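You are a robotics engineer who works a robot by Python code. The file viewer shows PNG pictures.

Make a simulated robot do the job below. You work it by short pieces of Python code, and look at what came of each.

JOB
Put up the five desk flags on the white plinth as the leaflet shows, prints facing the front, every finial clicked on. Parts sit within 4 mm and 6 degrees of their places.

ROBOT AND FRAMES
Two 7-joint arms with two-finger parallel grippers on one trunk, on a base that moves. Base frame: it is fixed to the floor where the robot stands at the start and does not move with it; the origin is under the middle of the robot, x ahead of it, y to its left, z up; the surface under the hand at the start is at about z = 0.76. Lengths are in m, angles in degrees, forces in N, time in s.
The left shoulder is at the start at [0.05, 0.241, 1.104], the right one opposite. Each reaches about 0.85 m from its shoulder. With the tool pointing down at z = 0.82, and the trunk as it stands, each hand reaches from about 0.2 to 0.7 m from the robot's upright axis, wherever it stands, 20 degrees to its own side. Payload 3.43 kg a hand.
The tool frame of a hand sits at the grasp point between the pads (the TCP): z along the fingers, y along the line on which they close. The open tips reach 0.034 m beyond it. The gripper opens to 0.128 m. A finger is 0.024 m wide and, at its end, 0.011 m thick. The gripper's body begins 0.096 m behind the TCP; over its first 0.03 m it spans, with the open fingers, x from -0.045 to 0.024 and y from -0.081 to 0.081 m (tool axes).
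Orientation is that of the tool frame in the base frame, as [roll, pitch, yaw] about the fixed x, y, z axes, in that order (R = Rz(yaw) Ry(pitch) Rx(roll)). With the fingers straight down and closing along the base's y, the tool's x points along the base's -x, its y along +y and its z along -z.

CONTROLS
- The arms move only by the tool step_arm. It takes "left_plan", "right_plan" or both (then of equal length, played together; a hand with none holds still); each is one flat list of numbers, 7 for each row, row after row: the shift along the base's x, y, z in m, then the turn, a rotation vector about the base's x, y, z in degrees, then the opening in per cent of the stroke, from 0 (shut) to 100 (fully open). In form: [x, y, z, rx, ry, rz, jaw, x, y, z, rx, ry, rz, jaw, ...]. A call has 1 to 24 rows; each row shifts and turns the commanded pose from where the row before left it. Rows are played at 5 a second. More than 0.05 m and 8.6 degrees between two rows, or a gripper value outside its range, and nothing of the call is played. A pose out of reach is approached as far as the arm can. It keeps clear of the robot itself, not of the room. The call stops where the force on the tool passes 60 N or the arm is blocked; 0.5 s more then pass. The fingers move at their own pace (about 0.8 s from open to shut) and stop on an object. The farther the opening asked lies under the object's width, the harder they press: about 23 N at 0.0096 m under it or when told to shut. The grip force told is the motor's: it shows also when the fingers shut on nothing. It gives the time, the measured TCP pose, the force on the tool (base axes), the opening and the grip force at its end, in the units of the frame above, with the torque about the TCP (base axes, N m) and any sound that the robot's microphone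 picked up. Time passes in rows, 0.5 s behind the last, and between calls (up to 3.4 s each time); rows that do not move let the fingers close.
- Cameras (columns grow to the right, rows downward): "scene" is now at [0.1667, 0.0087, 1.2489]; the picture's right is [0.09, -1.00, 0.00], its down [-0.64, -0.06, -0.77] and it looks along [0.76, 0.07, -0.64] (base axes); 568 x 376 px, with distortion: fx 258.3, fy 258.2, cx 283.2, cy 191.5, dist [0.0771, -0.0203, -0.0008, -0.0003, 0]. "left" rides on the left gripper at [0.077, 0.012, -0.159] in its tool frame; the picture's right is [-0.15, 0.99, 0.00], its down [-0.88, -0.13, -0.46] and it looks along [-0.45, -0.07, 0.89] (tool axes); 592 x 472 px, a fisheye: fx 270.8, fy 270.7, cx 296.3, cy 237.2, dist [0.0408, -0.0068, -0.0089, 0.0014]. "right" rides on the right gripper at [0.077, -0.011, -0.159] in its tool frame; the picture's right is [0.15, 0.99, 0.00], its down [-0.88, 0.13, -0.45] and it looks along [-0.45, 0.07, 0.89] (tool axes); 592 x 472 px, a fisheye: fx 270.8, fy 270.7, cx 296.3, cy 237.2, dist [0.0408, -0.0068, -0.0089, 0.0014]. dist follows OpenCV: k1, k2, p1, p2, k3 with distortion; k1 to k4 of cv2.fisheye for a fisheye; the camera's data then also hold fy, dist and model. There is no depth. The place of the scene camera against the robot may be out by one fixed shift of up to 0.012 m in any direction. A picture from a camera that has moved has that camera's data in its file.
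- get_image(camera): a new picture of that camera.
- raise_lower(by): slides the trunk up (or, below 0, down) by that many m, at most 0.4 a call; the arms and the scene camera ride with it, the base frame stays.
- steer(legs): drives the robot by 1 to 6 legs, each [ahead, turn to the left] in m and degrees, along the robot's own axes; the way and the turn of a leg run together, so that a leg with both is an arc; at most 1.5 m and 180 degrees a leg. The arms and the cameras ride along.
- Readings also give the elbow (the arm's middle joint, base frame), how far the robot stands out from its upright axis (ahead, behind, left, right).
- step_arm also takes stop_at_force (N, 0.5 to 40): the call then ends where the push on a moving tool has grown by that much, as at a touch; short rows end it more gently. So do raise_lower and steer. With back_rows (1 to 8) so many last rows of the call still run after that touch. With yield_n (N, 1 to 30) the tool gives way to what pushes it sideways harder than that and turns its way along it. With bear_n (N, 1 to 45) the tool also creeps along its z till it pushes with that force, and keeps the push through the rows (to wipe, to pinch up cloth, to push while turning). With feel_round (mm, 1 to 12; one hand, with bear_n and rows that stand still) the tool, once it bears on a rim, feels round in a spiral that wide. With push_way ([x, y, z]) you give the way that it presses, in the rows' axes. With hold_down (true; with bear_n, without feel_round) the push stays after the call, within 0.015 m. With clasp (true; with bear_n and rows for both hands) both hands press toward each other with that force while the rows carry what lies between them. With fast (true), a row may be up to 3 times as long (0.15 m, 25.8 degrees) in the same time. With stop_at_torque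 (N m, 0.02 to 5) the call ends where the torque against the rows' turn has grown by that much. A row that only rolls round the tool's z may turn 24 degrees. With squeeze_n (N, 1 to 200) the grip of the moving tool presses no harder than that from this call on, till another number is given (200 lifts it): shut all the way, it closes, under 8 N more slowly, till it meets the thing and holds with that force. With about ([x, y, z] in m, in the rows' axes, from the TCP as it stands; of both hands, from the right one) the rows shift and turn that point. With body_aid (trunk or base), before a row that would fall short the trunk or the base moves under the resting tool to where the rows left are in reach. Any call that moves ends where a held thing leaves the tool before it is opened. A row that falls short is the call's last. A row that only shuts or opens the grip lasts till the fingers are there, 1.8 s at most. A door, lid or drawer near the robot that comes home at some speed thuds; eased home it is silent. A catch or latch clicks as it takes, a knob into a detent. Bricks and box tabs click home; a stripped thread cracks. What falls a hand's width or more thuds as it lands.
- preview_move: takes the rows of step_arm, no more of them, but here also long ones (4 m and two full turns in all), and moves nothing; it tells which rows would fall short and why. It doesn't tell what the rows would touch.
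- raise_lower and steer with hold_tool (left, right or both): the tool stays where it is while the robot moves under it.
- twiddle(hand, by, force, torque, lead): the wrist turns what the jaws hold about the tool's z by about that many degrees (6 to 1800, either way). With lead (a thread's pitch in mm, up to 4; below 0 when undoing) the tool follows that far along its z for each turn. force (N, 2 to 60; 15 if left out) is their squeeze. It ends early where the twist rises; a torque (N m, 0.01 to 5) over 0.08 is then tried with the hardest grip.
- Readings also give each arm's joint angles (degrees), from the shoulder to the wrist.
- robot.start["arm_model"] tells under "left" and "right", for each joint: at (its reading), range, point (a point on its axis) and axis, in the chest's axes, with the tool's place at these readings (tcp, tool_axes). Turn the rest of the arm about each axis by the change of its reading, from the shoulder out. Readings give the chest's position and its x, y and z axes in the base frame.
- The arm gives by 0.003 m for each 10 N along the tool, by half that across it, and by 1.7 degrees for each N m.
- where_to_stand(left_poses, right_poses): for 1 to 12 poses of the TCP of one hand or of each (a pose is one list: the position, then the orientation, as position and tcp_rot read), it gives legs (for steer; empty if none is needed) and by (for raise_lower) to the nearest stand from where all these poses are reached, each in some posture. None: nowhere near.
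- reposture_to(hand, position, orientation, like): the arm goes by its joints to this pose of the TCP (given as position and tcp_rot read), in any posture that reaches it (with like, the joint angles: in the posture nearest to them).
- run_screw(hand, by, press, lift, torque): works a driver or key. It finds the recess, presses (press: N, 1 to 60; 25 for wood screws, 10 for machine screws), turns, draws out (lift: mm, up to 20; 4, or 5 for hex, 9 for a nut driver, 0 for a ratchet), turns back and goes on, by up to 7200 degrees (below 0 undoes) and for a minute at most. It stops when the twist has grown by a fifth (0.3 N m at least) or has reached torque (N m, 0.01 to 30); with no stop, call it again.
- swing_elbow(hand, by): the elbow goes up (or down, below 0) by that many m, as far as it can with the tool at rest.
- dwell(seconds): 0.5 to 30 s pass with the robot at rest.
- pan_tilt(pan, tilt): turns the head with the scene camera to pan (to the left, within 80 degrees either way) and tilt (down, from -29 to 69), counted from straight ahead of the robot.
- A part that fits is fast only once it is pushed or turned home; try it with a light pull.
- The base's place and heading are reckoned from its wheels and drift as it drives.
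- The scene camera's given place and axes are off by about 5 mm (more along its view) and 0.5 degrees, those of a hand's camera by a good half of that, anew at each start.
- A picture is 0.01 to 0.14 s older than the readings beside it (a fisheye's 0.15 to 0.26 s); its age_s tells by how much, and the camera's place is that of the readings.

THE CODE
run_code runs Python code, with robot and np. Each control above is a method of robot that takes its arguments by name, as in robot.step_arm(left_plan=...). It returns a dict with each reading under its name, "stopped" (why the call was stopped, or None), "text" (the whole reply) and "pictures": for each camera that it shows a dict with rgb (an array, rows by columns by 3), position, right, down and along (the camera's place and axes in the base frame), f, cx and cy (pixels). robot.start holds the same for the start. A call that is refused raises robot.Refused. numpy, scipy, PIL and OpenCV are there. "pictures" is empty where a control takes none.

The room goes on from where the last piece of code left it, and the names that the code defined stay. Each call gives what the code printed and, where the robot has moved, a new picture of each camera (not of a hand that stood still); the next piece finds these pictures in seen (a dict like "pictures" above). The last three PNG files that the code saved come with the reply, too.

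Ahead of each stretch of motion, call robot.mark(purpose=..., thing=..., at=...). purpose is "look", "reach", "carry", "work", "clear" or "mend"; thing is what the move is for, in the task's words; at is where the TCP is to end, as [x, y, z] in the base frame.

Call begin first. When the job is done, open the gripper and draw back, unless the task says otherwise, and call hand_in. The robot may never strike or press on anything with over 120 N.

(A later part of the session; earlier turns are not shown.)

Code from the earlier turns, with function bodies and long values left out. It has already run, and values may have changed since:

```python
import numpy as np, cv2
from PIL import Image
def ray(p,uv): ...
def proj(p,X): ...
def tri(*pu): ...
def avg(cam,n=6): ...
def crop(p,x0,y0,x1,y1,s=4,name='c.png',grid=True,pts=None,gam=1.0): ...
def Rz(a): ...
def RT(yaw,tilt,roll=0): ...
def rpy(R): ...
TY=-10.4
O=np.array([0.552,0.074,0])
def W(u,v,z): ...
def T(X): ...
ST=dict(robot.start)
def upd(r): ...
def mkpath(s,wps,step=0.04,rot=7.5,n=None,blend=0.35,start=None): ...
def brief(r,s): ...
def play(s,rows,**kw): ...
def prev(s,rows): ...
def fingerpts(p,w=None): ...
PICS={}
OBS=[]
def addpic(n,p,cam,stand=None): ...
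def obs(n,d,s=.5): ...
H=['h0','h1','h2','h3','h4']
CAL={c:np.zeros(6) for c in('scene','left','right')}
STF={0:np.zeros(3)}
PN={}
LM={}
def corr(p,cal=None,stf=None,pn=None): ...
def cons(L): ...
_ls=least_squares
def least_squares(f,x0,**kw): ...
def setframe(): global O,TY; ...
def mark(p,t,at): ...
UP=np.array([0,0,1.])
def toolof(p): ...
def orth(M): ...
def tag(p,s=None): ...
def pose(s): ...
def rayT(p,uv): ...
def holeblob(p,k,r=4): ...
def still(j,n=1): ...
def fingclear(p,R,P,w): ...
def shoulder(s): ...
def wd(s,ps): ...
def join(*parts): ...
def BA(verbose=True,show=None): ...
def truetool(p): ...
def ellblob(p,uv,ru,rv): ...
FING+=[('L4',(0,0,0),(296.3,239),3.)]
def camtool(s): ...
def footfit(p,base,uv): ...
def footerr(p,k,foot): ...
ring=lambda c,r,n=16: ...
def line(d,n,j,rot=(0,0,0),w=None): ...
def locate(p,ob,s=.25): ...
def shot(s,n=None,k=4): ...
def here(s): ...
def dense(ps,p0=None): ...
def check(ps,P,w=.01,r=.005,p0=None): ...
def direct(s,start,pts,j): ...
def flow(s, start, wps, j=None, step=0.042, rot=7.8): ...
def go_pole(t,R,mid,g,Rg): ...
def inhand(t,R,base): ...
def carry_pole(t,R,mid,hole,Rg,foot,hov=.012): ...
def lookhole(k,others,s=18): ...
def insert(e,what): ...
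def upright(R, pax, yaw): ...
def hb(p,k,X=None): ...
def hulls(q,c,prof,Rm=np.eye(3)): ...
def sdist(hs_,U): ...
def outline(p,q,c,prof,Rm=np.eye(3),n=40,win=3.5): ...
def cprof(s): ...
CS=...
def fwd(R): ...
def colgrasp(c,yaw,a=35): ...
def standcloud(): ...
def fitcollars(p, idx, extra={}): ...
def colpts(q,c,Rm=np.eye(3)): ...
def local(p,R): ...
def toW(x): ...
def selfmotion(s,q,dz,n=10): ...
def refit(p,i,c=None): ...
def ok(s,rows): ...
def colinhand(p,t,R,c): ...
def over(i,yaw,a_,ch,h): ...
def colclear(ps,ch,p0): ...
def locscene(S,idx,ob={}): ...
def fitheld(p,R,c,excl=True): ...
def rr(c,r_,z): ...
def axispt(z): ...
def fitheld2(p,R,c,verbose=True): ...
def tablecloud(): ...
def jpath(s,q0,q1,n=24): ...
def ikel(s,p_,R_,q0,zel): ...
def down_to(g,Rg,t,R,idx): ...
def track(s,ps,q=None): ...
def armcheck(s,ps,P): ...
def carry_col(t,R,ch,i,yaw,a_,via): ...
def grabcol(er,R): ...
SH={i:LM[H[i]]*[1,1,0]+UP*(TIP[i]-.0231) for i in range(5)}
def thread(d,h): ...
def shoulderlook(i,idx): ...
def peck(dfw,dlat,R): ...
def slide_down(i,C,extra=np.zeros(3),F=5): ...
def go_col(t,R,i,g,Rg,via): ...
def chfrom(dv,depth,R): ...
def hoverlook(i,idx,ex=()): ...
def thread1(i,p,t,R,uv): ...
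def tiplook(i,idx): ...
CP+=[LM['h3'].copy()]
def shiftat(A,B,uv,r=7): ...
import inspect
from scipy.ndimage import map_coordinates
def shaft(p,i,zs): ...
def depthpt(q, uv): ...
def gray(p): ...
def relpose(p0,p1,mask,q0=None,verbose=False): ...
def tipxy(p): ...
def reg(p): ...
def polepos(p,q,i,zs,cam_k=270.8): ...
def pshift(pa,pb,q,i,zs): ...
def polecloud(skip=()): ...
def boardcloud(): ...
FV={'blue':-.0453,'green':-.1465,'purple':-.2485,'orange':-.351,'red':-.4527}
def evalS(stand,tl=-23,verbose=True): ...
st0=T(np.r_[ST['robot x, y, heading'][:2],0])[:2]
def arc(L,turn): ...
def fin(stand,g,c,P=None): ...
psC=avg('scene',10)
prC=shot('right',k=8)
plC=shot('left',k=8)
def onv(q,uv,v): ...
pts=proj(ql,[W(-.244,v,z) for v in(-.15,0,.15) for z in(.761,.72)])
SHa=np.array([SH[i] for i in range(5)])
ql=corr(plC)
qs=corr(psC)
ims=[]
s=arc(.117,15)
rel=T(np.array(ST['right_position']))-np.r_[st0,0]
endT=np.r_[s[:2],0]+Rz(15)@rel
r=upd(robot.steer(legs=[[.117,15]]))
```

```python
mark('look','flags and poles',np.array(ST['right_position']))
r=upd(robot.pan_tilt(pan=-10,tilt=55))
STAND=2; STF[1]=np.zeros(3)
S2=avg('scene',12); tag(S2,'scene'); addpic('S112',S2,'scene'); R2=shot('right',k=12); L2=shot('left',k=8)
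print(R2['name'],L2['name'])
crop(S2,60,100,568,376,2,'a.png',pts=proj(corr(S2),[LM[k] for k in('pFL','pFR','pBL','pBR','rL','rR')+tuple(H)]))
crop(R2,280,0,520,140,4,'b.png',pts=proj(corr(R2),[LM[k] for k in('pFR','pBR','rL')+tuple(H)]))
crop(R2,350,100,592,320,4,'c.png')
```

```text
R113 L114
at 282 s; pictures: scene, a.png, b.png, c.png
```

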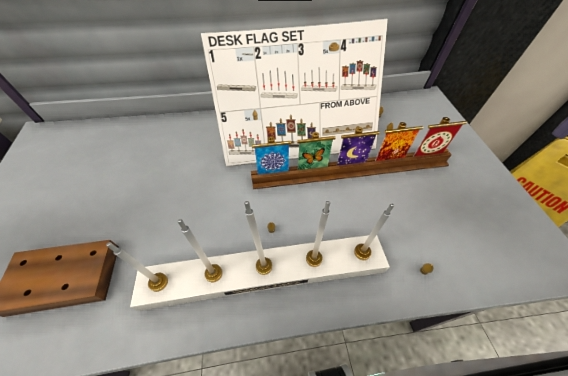

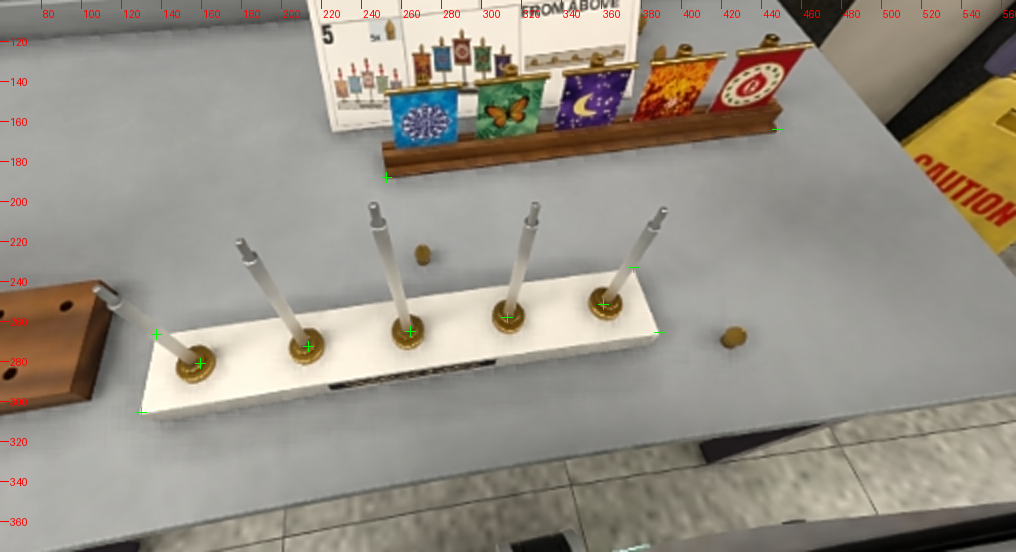

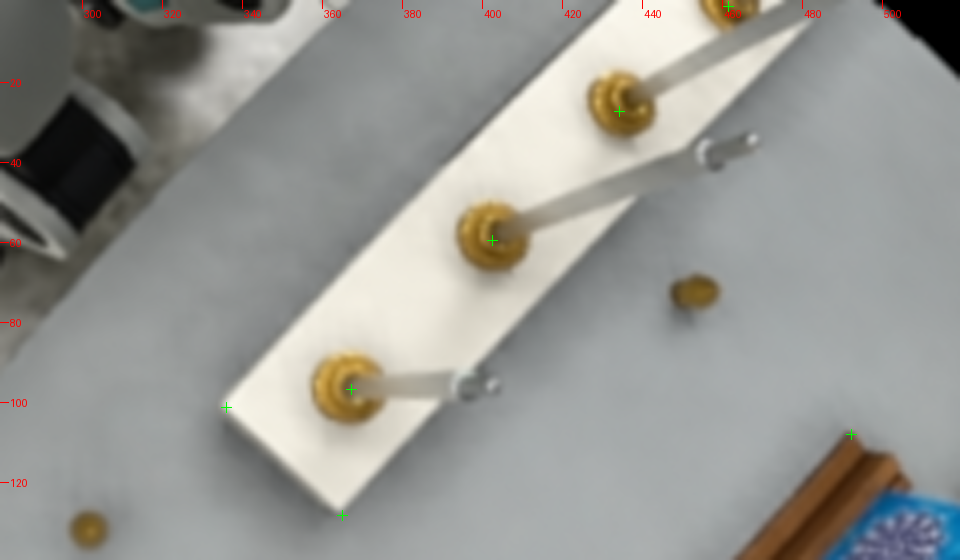

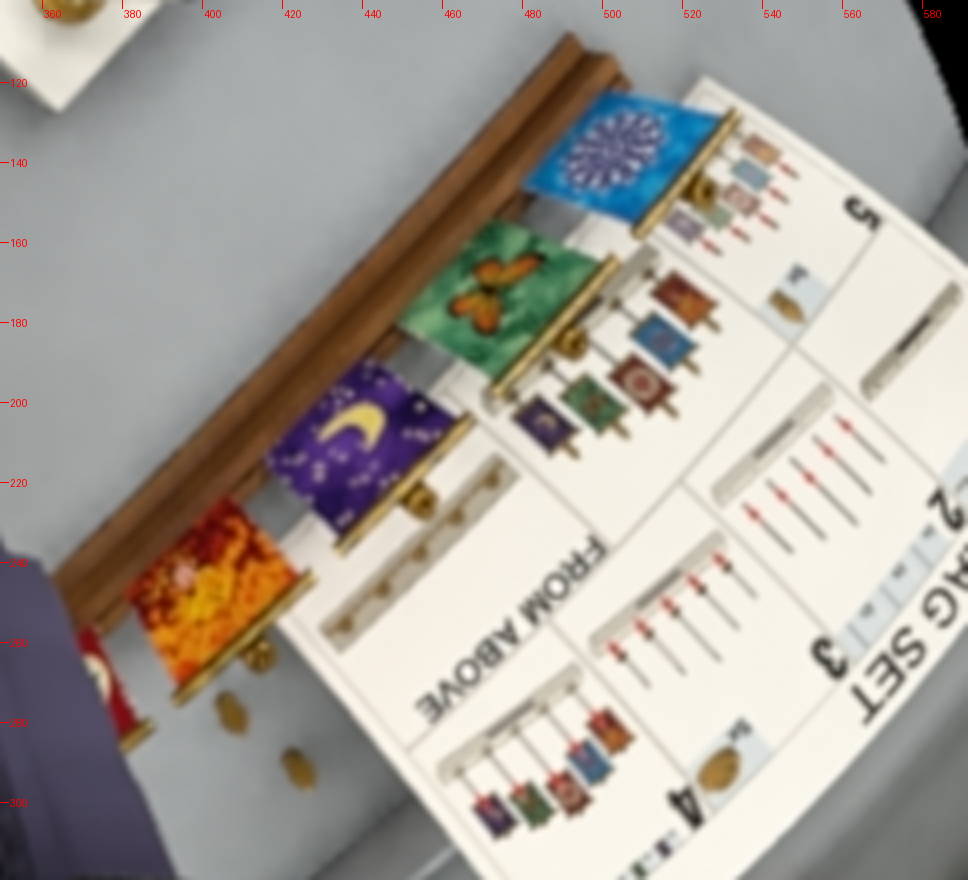

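```python
print(FING); print(CAL)
def moved(x):
    Q=Rz(np.degrees(x[2])); return lambda X:(np.array(X)-O)@Q.T+O+[x[0],x[1],0]
data=[]
for p,idx in((S2,[5,9,6,7,8]),(R2,[6,7,8]),(L2,[5])):
    data.append((p,[(i,outline(p,corr(p),CP[i],cprof(CS),win=4)) for i in idx]))
    print([(i,len(U)) for i,U in data[-1][1]])
crop(S2,120,255,150,315,12,'a.png',pts=proj(corr(S2),[LM[k] for k in('pFL','pBL')]))
crop(S2,365,225,400,275,12,'b.png',pts=proj(corr(S2),[LM[k] for k in('pFR','pBR')]))
crop(R2,240,190,360,260,8,'c.png',gam=.8)
```

```text
[('L2', (0.012, -0.0198, 0.034), (268.4, 203.3), 1.5), ('L2', (0.012, 0.0198, 0.034), (322.2, 195.2), 1.5), ('L2', (-0.012, -0.0198, 0.034), (273.8, 231), 1.5), ('L3', (0.012, -0.0189, 0.034), (269.6, 202.8), 1.5), ('L3', (0.012, 0.0189, 0.034), (321, 195.2), 1.5), ('L3', (-0.012, -0.0189, 0.034), (275, 230.5), 1.5), ('L4', (0, 0, 0), (296.3, 239), 3.0)]
{'scene': array([-0.002 , -0.0015,  0.0041,  0.0021,  0.0028,  0.0064]), 'left': array([-0.0015,  0.0004,  0.0037, -0.0008,  0.0019,  0.0019]), 'right': array([-0.0022, -0.0029, -0.0063,  0.0038, -0.0038,  0.0006]), 'shift': array([0.0014, 0.0046, 0.0018])}
[(5, 37), (9, 37), (6, 34), (7, 37), (8, 40)]
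[(6, 39), (7, 39), (8, 35)]
[(5, 40)]
at 282 s; pictures: a.png, b.png, c.png
```

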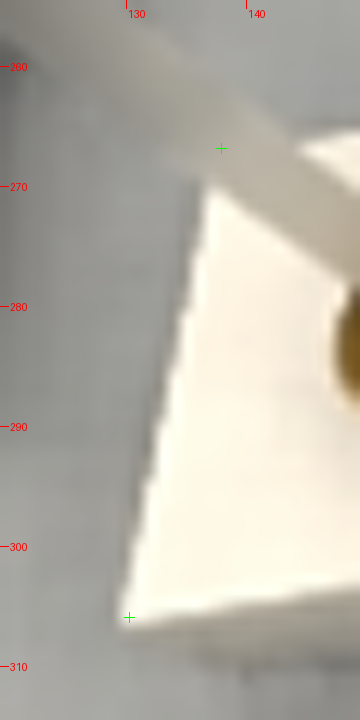

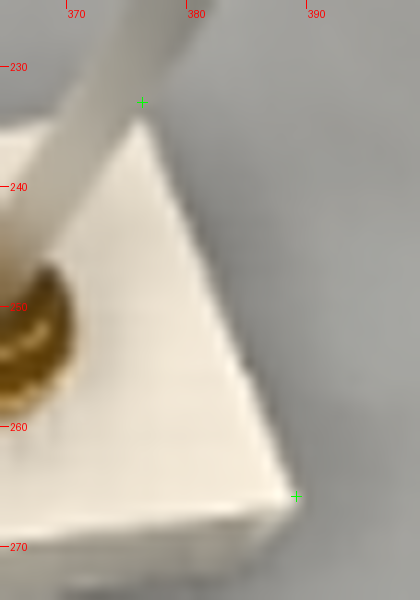

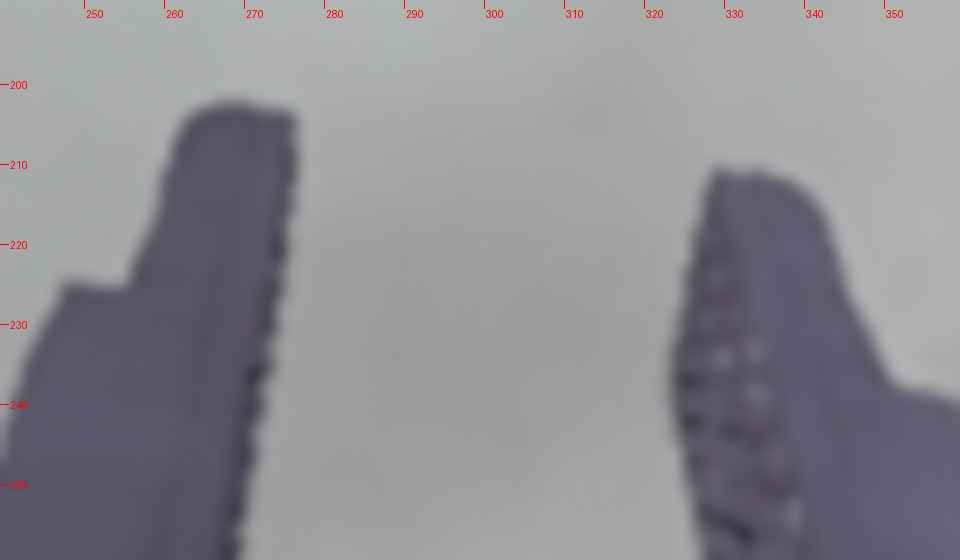

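```python
import copy
BK=copy.deepcopy((CAL,STF,PN,LM,OBS,FING))
ctl=camtool('left')
def onzt(uv):
    d=ray(ctl,uv); return ctl['position']+d*(.034-ctl['position'][2])/d[2]
Pf=[onzt(uv) for uv in((269.6,202.8),(321,195.2),(275,230.5))]; print(Pf)
dw=(.0382-.0378)/2; yc=(Pf[0][1]+Pf[1][1])/2; print('finger mid y',yc)
mir=lambda P:np.array([P[0],-(P[1]-yc)+np.sign(-P[1])*dw,P[2]])
ctr=camtool('right')
for P,uv,s in((Pf[0],(328.5,210.3),.4),(Pf[1],(276.5,202.8),.4),(Pf[2],(323.3,238),1.2)):
    print(proj(ctr,mir(P)),uv); FING.append(('R113',tuple(mir(P)),uv,s))
KI={5:'k0',9:'k1',6:'k2',7:'k3',8:'k4'}
def colobs(p,idx,s=.3,win=3.5):
    q=corr(p); ob={}
    for i in idx:
        U=outline(p,q,CP[i],cprof(CS),win=win)
        if len(U)<25: continue
        hs=hulls(q,CP[i],cprof(CS)); sol=_ls(lambda x:sdist(hs,U-x[:2])-x[2],np.zeros(3),loss='soft_l1',f_scale=.3)
        ob[KI[i]]=tuple(proj(q,CP[i]+UP*.006)+sol.x[:2])
    return ob
for i,k in KI.items(): LM[k]=CP[i]+UP*.006
for p,idx in((psC,[5,9,6,7,8]),(prC,[7,8]),(plC,[5]),(PICS['L100'],[5,6,7,8]),(PICS['L103'],[5,6,7,8]),(PICS['L109'],[5,6,7,8]),(S2,[5,9,6,7,8]),(R2,[6,7,8]),(L2,[5])):
    ob=colobs(p,idx); obs(p['name'],ob,.3); print(p['name'],{k:(np.array(v)-proj(corr(p),LM[k])).round(1).tolist() for k,v in ob.items()})
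obs('S112',{'pFL':(129.6,306.5),'pFR':(389,266.2),'pBR':(376.2,233.6)},.5)
obs('R113',{'pFR':(335.3,100.2),'pBR':(364.6,127.4),'rL':(491.8,107.3)},.6)
obs('S111',{'pFL':(204.2,250.2),'pFR':(438.2,294.2),'pBR':(430.8,261.7),'pBL':(216,224.5)},.6)
import time; t_=time.time(); sd=BA(show=['S111','S112','R113','L114']); print(time.time()-t_)
```

```text
[array([ 0.0121, -0.0188,  0.034 ]), array([0.0122, 0.0198, 0.034 ]), array([-0.0111, -0.019 ,  0.034 ])]
finger mid y 0.0004951076096500508
[326.8364 208.4535] (328.5, 210.3)
[277.1815 201.327 ] (276.5, 202.8)
[321.6426 234.8078] (323.3, 238)
S111 {'k0': [-0.3, -0.1], 'k1': [0.4, -0.1], 'k2': [-0.4, 0.0], 'k3': [0.2, -0.2], 'k4': [0.4, -0.0]}
R111 {'k3': [-0.4, -1.0], 'k4': [-0.5, -0.7]}
L112 {'k0': [-0.0, -0.2]}
L100 {'k0': [-0.1, 0.2], 'k2': [0.3, -0.4], 'k3': [-0.1, 0.1], 'k4': [-0.1, -0.1]}
L103 {'k0': [-0.1, -0.1], 'k2': [0.6, -0.5], 'k3': [0.1, 0.1], 'k4': [-0.2, 0.1]}
L109 {'k0': [1.4, 0.4], 'k2': [0.6, 0.1], 'k3': [-0.2, 0.5], 'k4': [-0.5, 0.2]}
S112 {'k0': [-1.1, 0.7], 'k1': [0.0, 0.3], 'k2': [-0.7, 0.6], 'k3': [0.0, 0.2], 'k4': [0.3, 0.3]}
R113 {'k2': [-0.6, -0.9], 'k3': [-0.7, -0.4], 'k4': [-1.0, -0.2]}
L114 {'k0': [-0.9, 0.3]}
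scene [-1.7 -1.6  5.2] [0.13 0.12 0.43] sd [2.  2.4 3.1]
left [-1.4  0.1  4.1] [-0.02  0.1   0.12] sd [0.4 0.5 0.7]
right [-3.2 -4.6 -3.8] [ 0.18 -0.06  0.18] sd [0.5 0.5 1.1]
shift [0.0008 0.0041 0.0014] {0: array([-0.0059,  0.0006, -0.0131]), 1: array([-0.0013,  0.0008, -0.0007])} cost 96.0
L114 0.05 [] [ 0.1  0.1 -0.2] [ 0.06 -0.03 -0.01]
R113 0.15 [] [-0.  -0.1  0.2] [ 0.03 -0.02  0.01]
S111 0.2 [] [-0.1  0.1  0. ] [ 0.04  0.02 -0.04]
S112 0.07 [] [-0.  -0.  -0.1] [-0.01  0.03 -0.02]
3.097385883331299
at 282 s; pictures: none, as the robot has not moved
```

```python
setframe()
for i in range(5): SH[i]=LM[H[i]]*[1,1,0]+UP*SH[i][2]
for i,k in KI.items(): CP[i]=LM[k]-UP*.006; print(k,T(CP[i]))
print({k:T(LM[k]).round(4).tolist() for k in H})
qs=corr(S2); qr=corr(R2)
FV0=dict(FV)
pts=[W(.253,v,.892) for v in FV.values()]+[W(.238,v+d,.887) for v in FV.values() for d in(-.044,.044)]
crop(S2,245,105,360,165,9,'a.png',pts=proj(qs,pts),gam=.8); crop(S2,355,100,475,160,9,'b.png',pts=proj(qs,pts),gam=.8)
crop(R2,380,190,490,300,9,'c.png',pts=proj(qr,pts),gam=.8)
```

```text
[0.5448 0.0676 0.    ] -11.382981527994646
k0 [-0.0001  0.1968  0.7963]
k1 [0.0002 0.097  0.7963]
k2 [-0.0002  0.0005  0.796 ]
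k3 [ 0.0005 -0.0989  0.796 ]
k4 [ 0.0002 -0.1976  0.796 ]
{'h0': [-0.0, 0.1963, 0.7961], 'h1': [0.0, 0.0982, 0.7961], 'h2': [0.0, 0.0, 0.7961], 'h3': [0.0, -0.0982, 0.7962], 'h4': [-0.0, -0.1963, 0.7962]}
at 282 s; pictures: a.png, b.png, c.png
```

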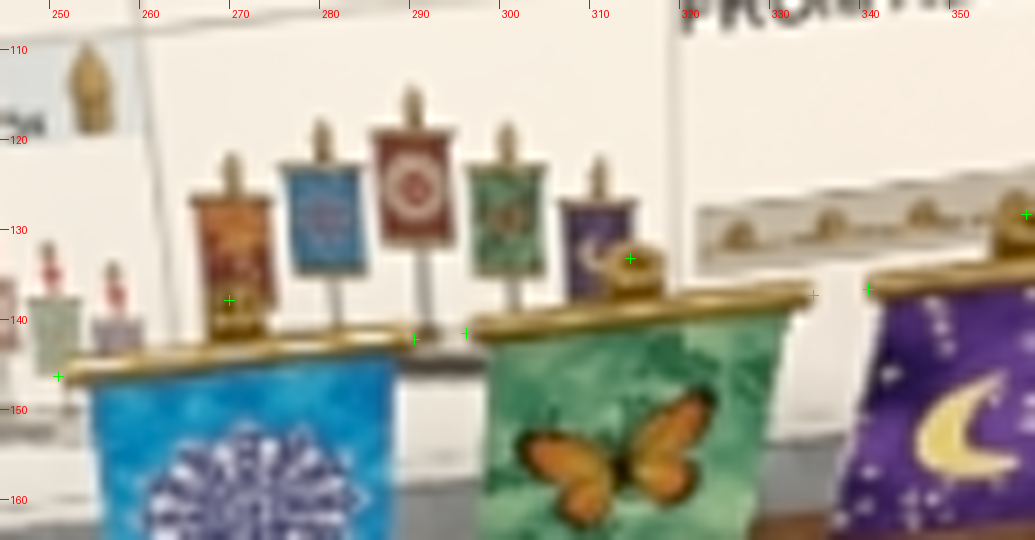

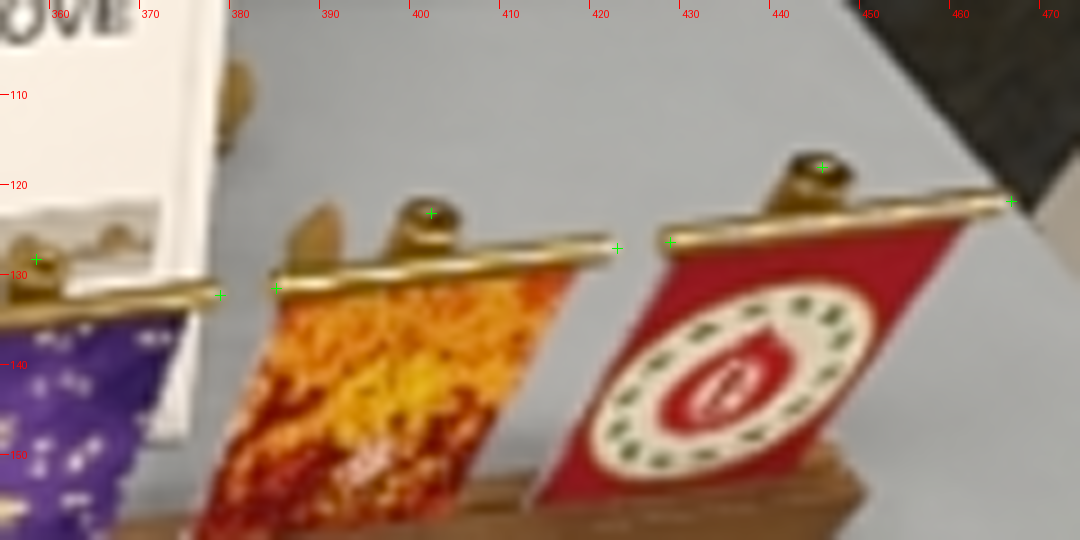

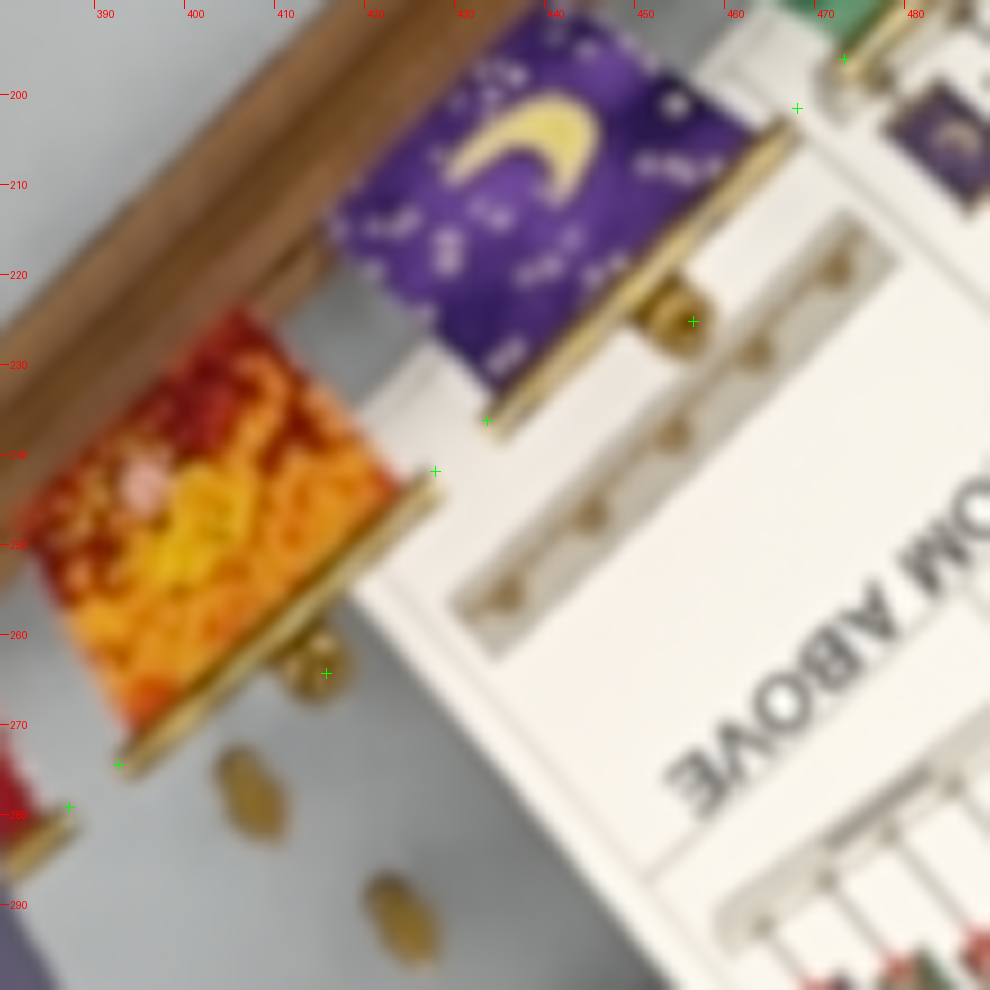

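```python
Rf=RT(TY-90,-20); print(rpy(Rf),Rf.round(2))
def flaggrasp(v,u=.2465,z=.8865): return W(u,v,z)-Rf[:,2]*.023
g=flaggrasp(FV['orange']); t,R=here('right')
rows,ps=mkpath('right',[(W(.12,-.36,1.07),RT(TY-78,-12),36),(g+UP*.085,Rf,36),(g+UP*.04,Rf,36)],start=(t,R),step=.045)
rows=np.r_[rows,still(36)]
print(len(rows),wd('right',ps)); check(ps,polecloud(),.046,p0=(t,R)); armcheck('right',ps,polecloud()); check(ps,boardcloud(),.046,p0=(t,R)); ok('right',rows)
mark('reach','orange flag',g); r=play('right',rows)
p=shot('right',k=8); q=corr(p)
crop(p,250,130,350,240,9,'a.png',pts=proj(q,[W(.253,FV['orange'],.892)]+[W(.238,FV['orange']+d,.887) for d in(-.044,.044)]),gam=.8)
```

```text
[180.    -20.     78.617] [[ 0.19  0.98  0.07]
 [ 0.92 -0.2   0.34]
 [ 0.34  0.   -0.94]]
11 [0.346 0.374 0.407 0.44  0.47  0.498 0.527 0.553 0.554 0.554]
hand clear 0.246 at 9.8, finger clear 0.171 at 1.0, rows 10
arm clear 0.260 at 9.8 end q [  97.   50. -105.   58.  -61.   81.  -84.] elbow [-0.052 -0.466  1.197]
hand clear 0.115 at 9.8, finger clear 0.087 at 9.8, rows 10
right stop: None T [ 0.2488 -0.3602  0.9471] rpy [-179.9, -20.0, 78.8] F [-0.2, 1.1, -1.0] M [-0.02, -0.02, 0.01] w 0.0453 0.0 q [96.0, 49.1, -104.3, 56.2, -61.3, 81.8, -84.5] el [-0.046 -0.46   1.194] cz 1.1786
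   > right joints allow a turn about the tool's z of: [260.0, -90.0]
at 285 s; pictures: scene, right, a.png
```

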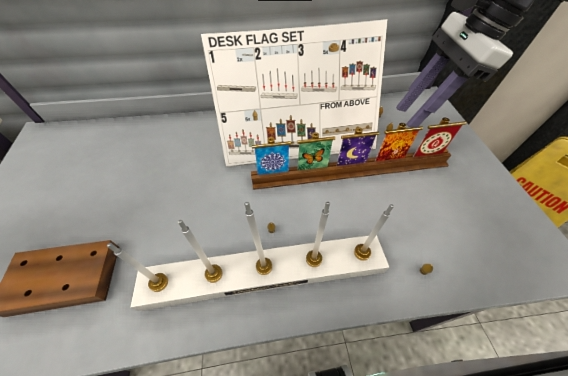

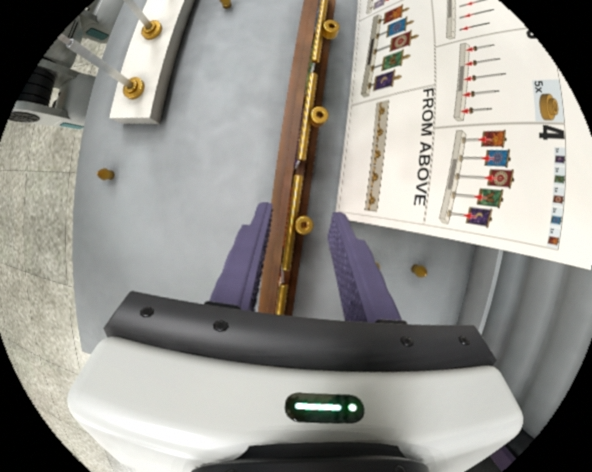

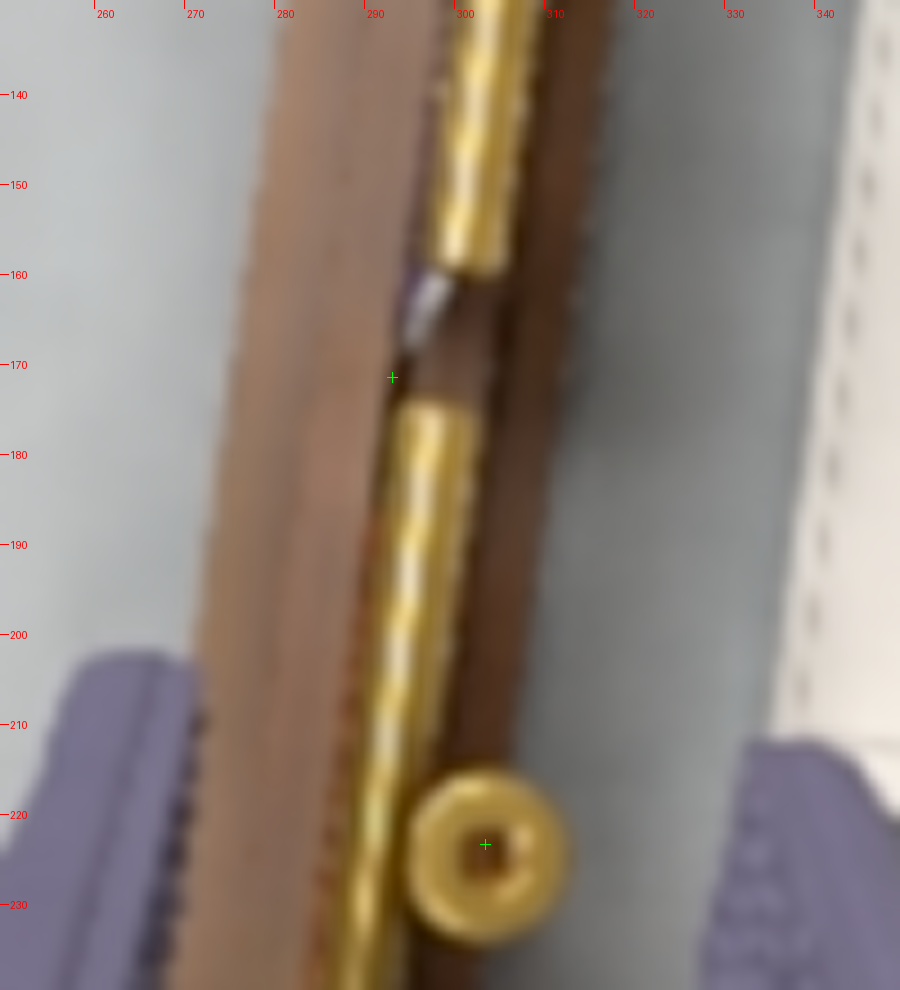

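```python
pO=p; t,R=fitcollars(p,[8,7]); q=corr(p); print(T(t),rpy(R))
def circfit(p,c,r,n=48,w=2.2,sign=1):
    # outer edge of a brass ring: where the yellowness (R-B) falls
    a=np.asarray(p['rgb'],np.float32); y=(a[...,0]+a[...,1])/2-a[...,2]; c=np.array(c,float)
    for it in range(2):
        U=[]
        for an in np.arange(n)*2*np.pi/n:
            d=np.array([np.cos(an),np.sin(an)]); s=np.arange(r-w,r+w+.01,.1); P=c+s[:,None]*d
            v=map_coordinates(y,[P[:,1],P[:,0]],order=3)*sign; gq=-np.gradient(v)
            if v[:5].mean()-v[-5:].mean()>25: U.append(P[gq.argmax()])
        U=np.array(U); x=_ls(lambda x:np.linalg.norm(U-x[:2],axis=1)-x[2],np.r_[c,r],loss='soft_l1',f_scale=.2).x; c,r=x[:2],x[2]
    return c,r,len(U)
print(circfit(p,(303.6,224.7),9.5))
crop(p,295,10,350,135,8,'a.png',gam=.8)
crop(p,340,90,592,290,4,'b.png',gam=.9)
X,e=tri((q,circfit(p,(303.6,224.7),9.5)[0]),(qs,(402.4,123.6))); print(T(X),e)
X,e=tri((q,(298,174.2)),(qs,(384.7,131.6))); print('bar end',T(X),e)
X,e=tri((q,(301.7,160)),(qs,(379,132.2))); print('purple bar end',T(X),e)
```

```text
pts [(8, 35, np.float64(0.38)), (7, 34, np.float64(0.32))] pn [ 0.9 -0.8  0.8] [0.39 0.46 0.04]
[ 0.2477 -0.3593  0.9483] [-179.376   -20.3399   78.5723]
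(array([303.2868, 224.6788]), np.float64(9.14634995390922), 41)
[ 0.2522 -0.3513  0.8915] [0.4, 0.4]
bar end [ 0.2414 -0.3079  0.8839] [0.1, 0.1]
purple bar end [ 0.2427 -0.2948  0.8832] [0.6, 0.6]
at 285 s; pictures: a.png, b.png
```

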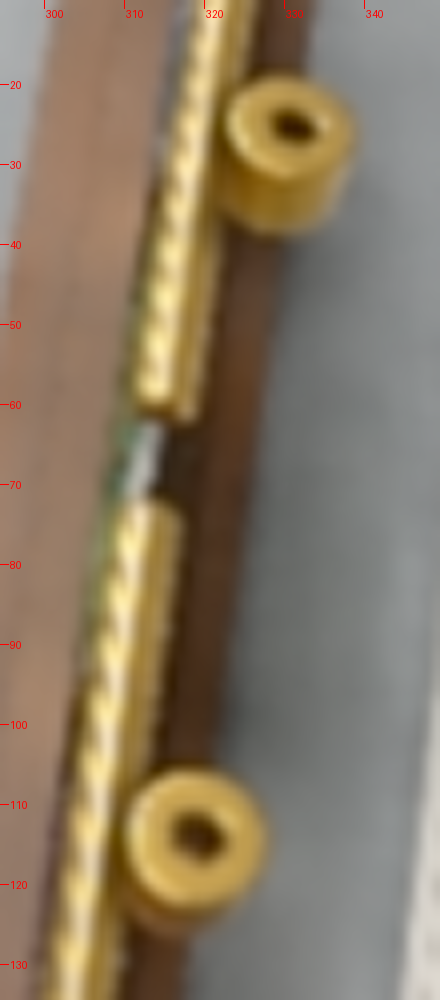

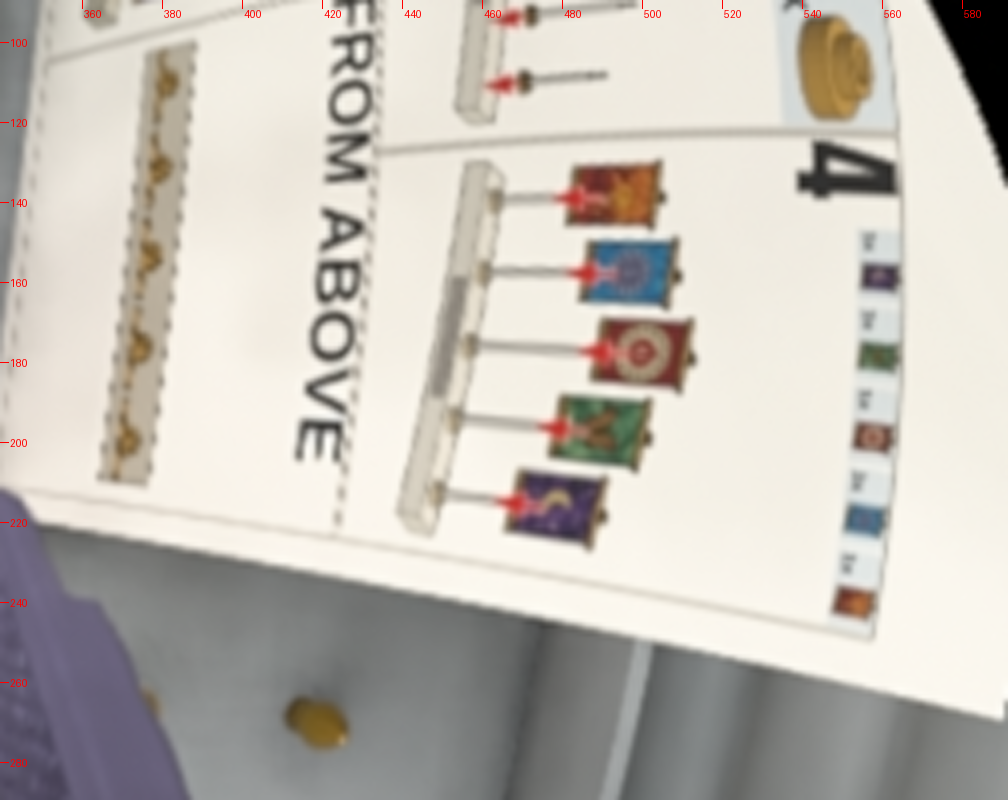

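```python
obs(pO['name'],colobs(pO,[7,8]),.3)
cO=circfit(pO,(303.6,224.7),9.5)[0]
obs(pO['name'],{'oO':tuple(cO),'oP':(319.1,113.9),'oG':(330.8,25.3),'bOL':(298,174.2),'bPR':(301.7,160),'bPL':(313.2,72.3),'bGR':(315.5,61.7)},.4)
obs('S112',{'oO':(402.4,123.6),'oP':(357.9,128.4),'oG':(315,133.5),'bOL':(384.7,131.6),'bPR':(379,132.2),'bPL':(340.6,136.5),'bGR':(334.8,137.2)},.6)
obs('R113',{'bOL':(427.3,243.7),'bPR':(433.8,237.5),'bPL':(467.5,203.3),'oO':(415,263.8),'oP':(455.6,225.5)},.7)
sd=BA(show=['S112','R113',pO['name']]); setframe()
for i in range(5): SH[i]=LM[H[i]]*[1,1,0]+UP*SH[i][2]
for i,k in KI.items(): CP[i]=LM[k]-UP*.006
print({k:T(LM[k]).round(4).tolist() for k in('oO','oP','oG','bOL','bPR','bPL','bGR')})
t,R=truetool(pO); print(T(t),rpy(R),T(pO['rp']),rpy(pO['rR']))
crop(pO,90,0,200,135,7,'a.png',pts=proj(corr(pO),[LM[k] for k in('pFR','pBR','k4','k3')]))
```

```text
scene [ -5.  -12.9   8.3] [-2.28 -0.76  1.07] sd [2.  2.3 3.1]
left [-1.9  1.9  0.7] [0.22 0.15 0.5 ] sd [0.4 0.5 0.7]
right [ 2.4  1.8 -3.1] [ 1.87 -1.51  0.57] sd [0.4 0.5 1. ]
shift [ 0.0072 -0.0029  0.0084] {0: array([-0.0194,  0.024 , -0.014 ]), 1: array([-0.0134,  0.0281, -0.0102])} cost 2532.9
L114 1.37 [('k0', array([-1.2, -1.5]))] [-4.3  3.9 -3. ] [ 1.17  0.45 -1.12]
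R0 0.76 [('pFL', array([1.1, 0.1])), ('sFL', array([2.4, 0.5])), ('rR', array([1.5, 0. ]))] [-0.1 -1.   2.6] [ 1.13 -0.42  0.23]
R113 3.52 [('k3', array([0.2, 1.3])), ('k4', array([0.3, 1.7])), ('pFR', array([ 3. , -3.4])), ('pBR', array([ 3.3, -4.3])), ('rL', array([ 3.4, -2.2])), ('bOL', array([-5.3, -4.5])), ('bPR', array([-5.3, -3.7])), ('bPL', array([-1.5, -8.7])), ('oO', array([-5.3,  2.1]))] [-2.7  4.6 -3.8] [ 1.43  1.52 -0.06]
R115 1.79 [('k3', array([-2.5, -0.4])), ('k4', array([-0.9, -2.7])), ('oO', array([ 1.1, -1.7])), ('bOL', array([1.8, 0.6])), ('bPR', array([1.6, 0.8])), ('bPL', array([1.5, 4.2])), ('bGR', array([0.3, 3.3]))] [ 5.9 -9.  -0.4] [-0.35  1.37 -0.69]
S112 3.93 [('k0', array([-0.2, -1.2])), ('k4', array([ 2.2, -0.5])), ('pFL', array([ 1.2, -1.1])), ('pFR', array([2.5, 0.7])), ('pBR', array([ 3.2, -1.1])), ('oO', array([4.6, 1.2])), ('oG', array([-3.3, -3.5])), ('bOL', array([-1.6,  5.8])), ('bPR', array([-3.1,  5.6])), ('bPL', array([-9.6,  6.9])), ('bGR', array([-10.8,   7.3]))] [ 1.1  0.4 -3.6] [1.62 1.75 0.44]
S2 0.72 [('sFR', array([-1.6, -0.8])), ('sBR', array([-2. , -1.1])), ('bE', array([-1.3, -0.7])), ('rL', array([ 1.6, -1.2])), ('rR', array([ 1.1, -0.8]))] [-1.5  0.9  1.6] [-0.26 -0.39  0.14]
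[0.5303 0.0922 0.    ] -12.059000344250281
{'oO': [0.2858, -0.3793, 0.8237], 'oP': [0.2862, -0.2569, 0.8353], 'oG': [0.2859, -0.1447, 0.8492], 'bOL': [0.2738, -0.3239, 0.8032], 'bPR': [0.2758, -0.3065, 0.8032], 'bPL': [0.2762, -0.1941, 0.8036], 'bGR': [0.2757, -0.1765, 0.8034]}
[ 0.2795 -0.3851  0.9473] [-178.599   -19.422    77.5852] [ 0.2723 -0.3782  0.9471] [-179.9  -20.    78.8]
at 285 s; pictures: a.png
```

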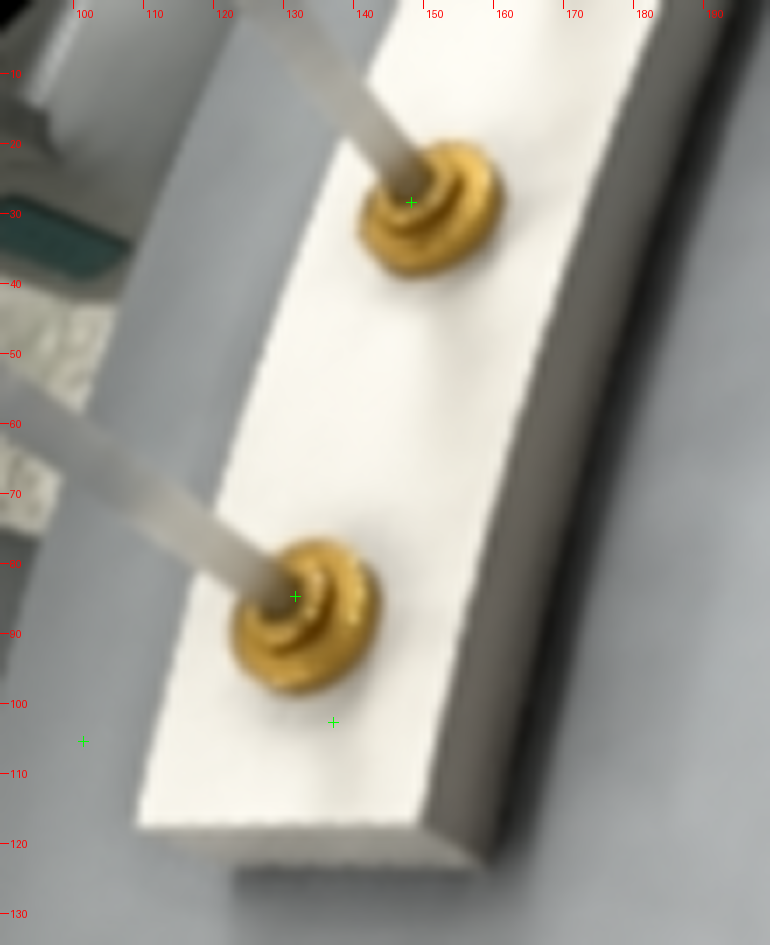

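```python
print(OBS[-1])
ren={'bOL':'eOL','bPR':'ePR','bPL':'ePL','bGR':'eGR'}
for i,o in enumerate(OBS):
    if o[1] in ren: o=list(o); o[1]=ren[o[1]]; OBS[i]=tuple(o)
for k in list(ren)+['oO','oP','oG']: LM.pop(k,None)
obs(pO['name'],{'pFR':(108.8,117.9),'pBR':(150,117.4)},.4)
sd=BA(verbose=False); sd=BA(show=['S112','R113',pO['name']]); setframe()
for i in range(5): SH[i]=LM[H[i]]*[1,1,0]+UP*SH[i][2]
for i,k in KI.items(): CP[i]=LM[k]-UP*.006
print({k:T(LM[k]).round(4).tolist() for k in('oO','oP','oG','eOL','ePR','ePL','eGR','k0','k4','h0')})
t,R=truetool(pO); print(T(t),rpy(R),T(pO['rp']),rpy(pO['rR']))
```

```text
('R113', 'oP', array([455.6, 225.5]), 0.7)
scene [-1.8 -1.8  5.1] [0.18 0.18 0.43] sd [2.  2.3 3.1]
left [-1.4 -0.1  4.1] [-0.03  0.1   0.13] sd [0.4 0.5 0.7]
right [-2.4 -4.3 -5.6] [ 0.2  -0.29  0.17] sd [0.4 0.5 0.9]
shift [0.0001 0.0044 0.0009] {0: array([-0.0055,  0.    , -0.0121]), 1: array([-0.0011,  0.0001, -0.0004])} cost 109.6
R113 0.35 [('eOL', array([ 0.7, -1. ]))] [ 0.5 -0.1 -0.1] [-0.05 -0.11  0.06]
R115 0.15 [] [-0.5  0.1  0.9] [0.17 0.21 0.  ]
S112 0.3 [('oP', array([1. , 0.6]))] [-0.  -0.1 -0.1] [-0.02 -0.   -0.04]
[0.545  0.0671 0.    ] -11.360408570101518
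{'oO': [0.2518, -0.3519, 0.8915], 'oP': [0.2525, -0.2502, 0.8903], 'oG': [0.2524, -0.149, 0.8899], 'eOL': [0.2412, -0.308, 0.8853], 'ePR': [0.2428, -0.2943, 0.884], 'ePL': [0.242, -0.2058, 0.8841], 'eGR': [0.2428, -0.1926, 0.8828], 'k0': [-0.0001, 0.1968, 0.8021], 'k4': [-0.0, -0.1975, 0.8019], 'h0': [-0.0, 0.1964, 0.7959]}
[ 0.2473 -0.3592  0.9486] [-179.6921  -20.1726   78.6392] [ 0.2483 -0.3599  0.9471] [-179.9  -20.    78.8]
at 285 s; pictures: none, as the robot has not moved
```

```python
g=flaggrasp(-.352,.2475,.8855); d=g-t; print(d)
rows=np.r_[line(d,4,36,w=[14,14,9,4]),still(36)]; ok('right',rows); r=play('right',rows)
p=shot('right',k=6); q=corr(p); print(T(p['tp']))
c,rr,n=circfit(p,proj(q,LM['oO']),11,w=3); print(c,rr,n,proj(q,LM['oO']))
ct=camtool('right'); up=Rf.T@UP
def ringtool(c,rr): return ct['position']+ray(ct,c)*.0079*270.8/rr
print(ringtool(c,rr),Rf.T@(LM['oO']-g), np.linalg.norm(LM['oO']-corr(pO)['position'])*9.146/270.8)
crop(p,255,160,345,270,9,'a.png',pts=proj(q,[LM['oO']]),gam=.8)
```

```text
[ 0.     -0.0006 -0.0415]
right stop: None T [ 0.2472 -0.3591  0.9073] rpy [179.8, -20.0, 78.8] F [-0.7, -0.3, -0.5] M [0.02, -0.05, 0.03] w 0.0453 0.0 q [91.3, 48.8, -104.1, 55.7, -61.5, 77.7, -86.2] el [-0.046 -0.46   1.179] cz 1.1786
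   > right joints allow a turn about the tool's z of: [270.0, -80.0]
[ 0.2467 -0.3593  0.9058]
[307.2918 230.0158] 11.057133670899146 44 [307.8669 228.9704]
[0.0026 0.0044 0.0129] [0.0022 0.0043 0.0174] 0.00807105394964454
at 286 s; pictures: scene, right, a.png
```

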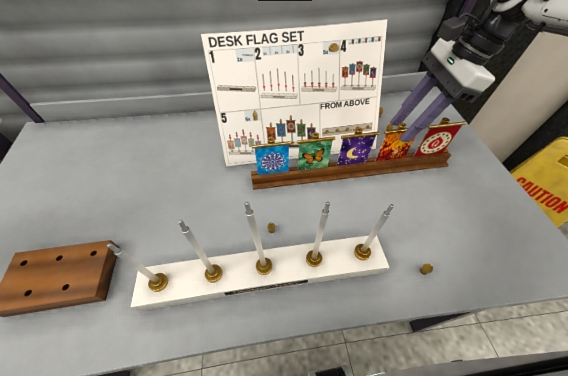

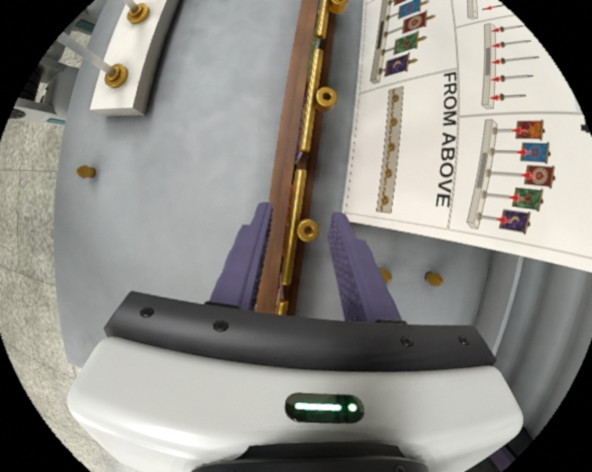

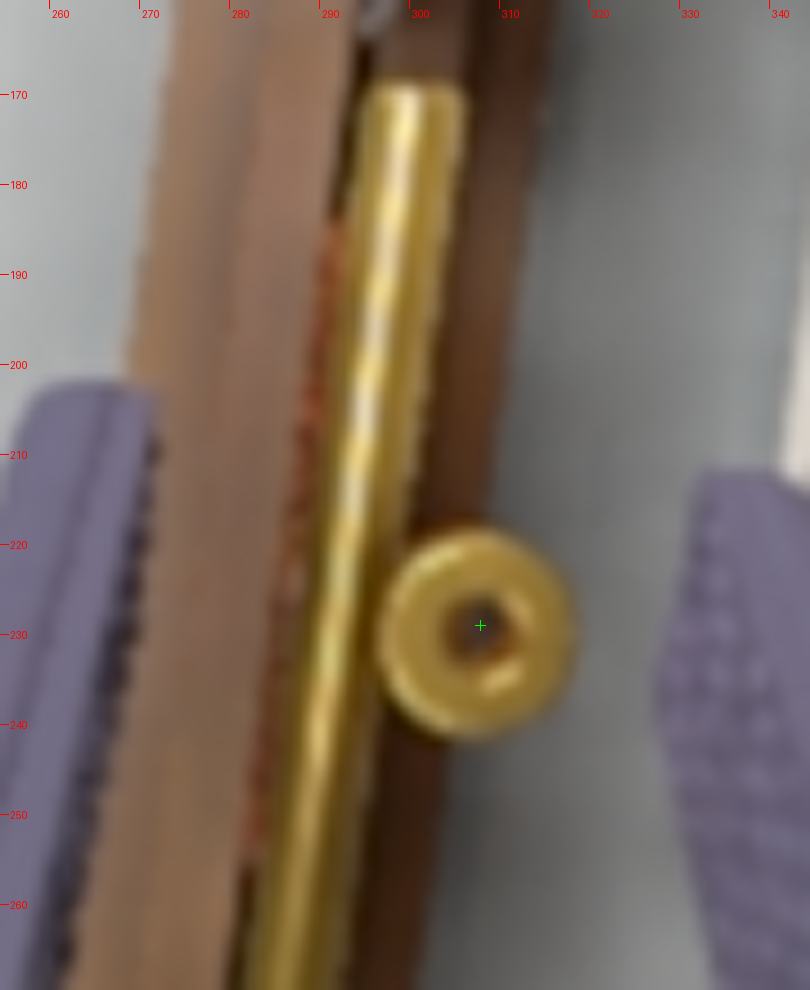

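```python
r=play('right',still(0))
p=shot('right',k=4); crop(p,255,160,345,270,9,'a.png',gam=.8)
mark('carry','orange flag',flaggrasp(.1964,-.005,SH[0][2]+.006))
r=play('right',line(UP*.036,4,0,w=[1,2,3,3]),stop_at_force=5)
p=shot('right',k=8); c,rr,n=circfit(p,(307,230),11,w=2.5); print(c,rr,n)
crop(p,255,160,345,270,9,'b.png',gam=.8)
S=avg('scene',8); crop(S,350,70,480,180,8,'c.png')
```

```text
right stop: None T [ 0.2472 -0.3592  0.9074] rpy [179.8, -20.0, 78.8] F [0.0, 0.4, 1.0] M [0.0, 0.0, -0.02] w 0.0219 23.0 q [91.3, 48.8, -104.1, 55.7, -61.5, 77.6, -86.2] el [-0.046 -0.46   1.179] cz 1.1786
   > right joints allow a turn about the tool's z of: [270.0, -80.0]
right stop: None T [ 0.2463 -0.3593  0.9409] rpy [179.8, -20.0, 78.8] F [0.3, 0.7, -1.4] M [0.01, -0.03, -0.03] w 0.0219 23.2 q [95.0, 49.5, -103.2, 56.8, -62.1, 81.4, -84.3] el [-0.052 -0.463  1.196] cz 1.1786
   > right joints allow a turn about the tool's z of: [260.0, -90.0]
[304.6574 228.8893] 11.290316260351428 48
at 289 s; pictures: scene, right, a.png, b.png, c.png
```

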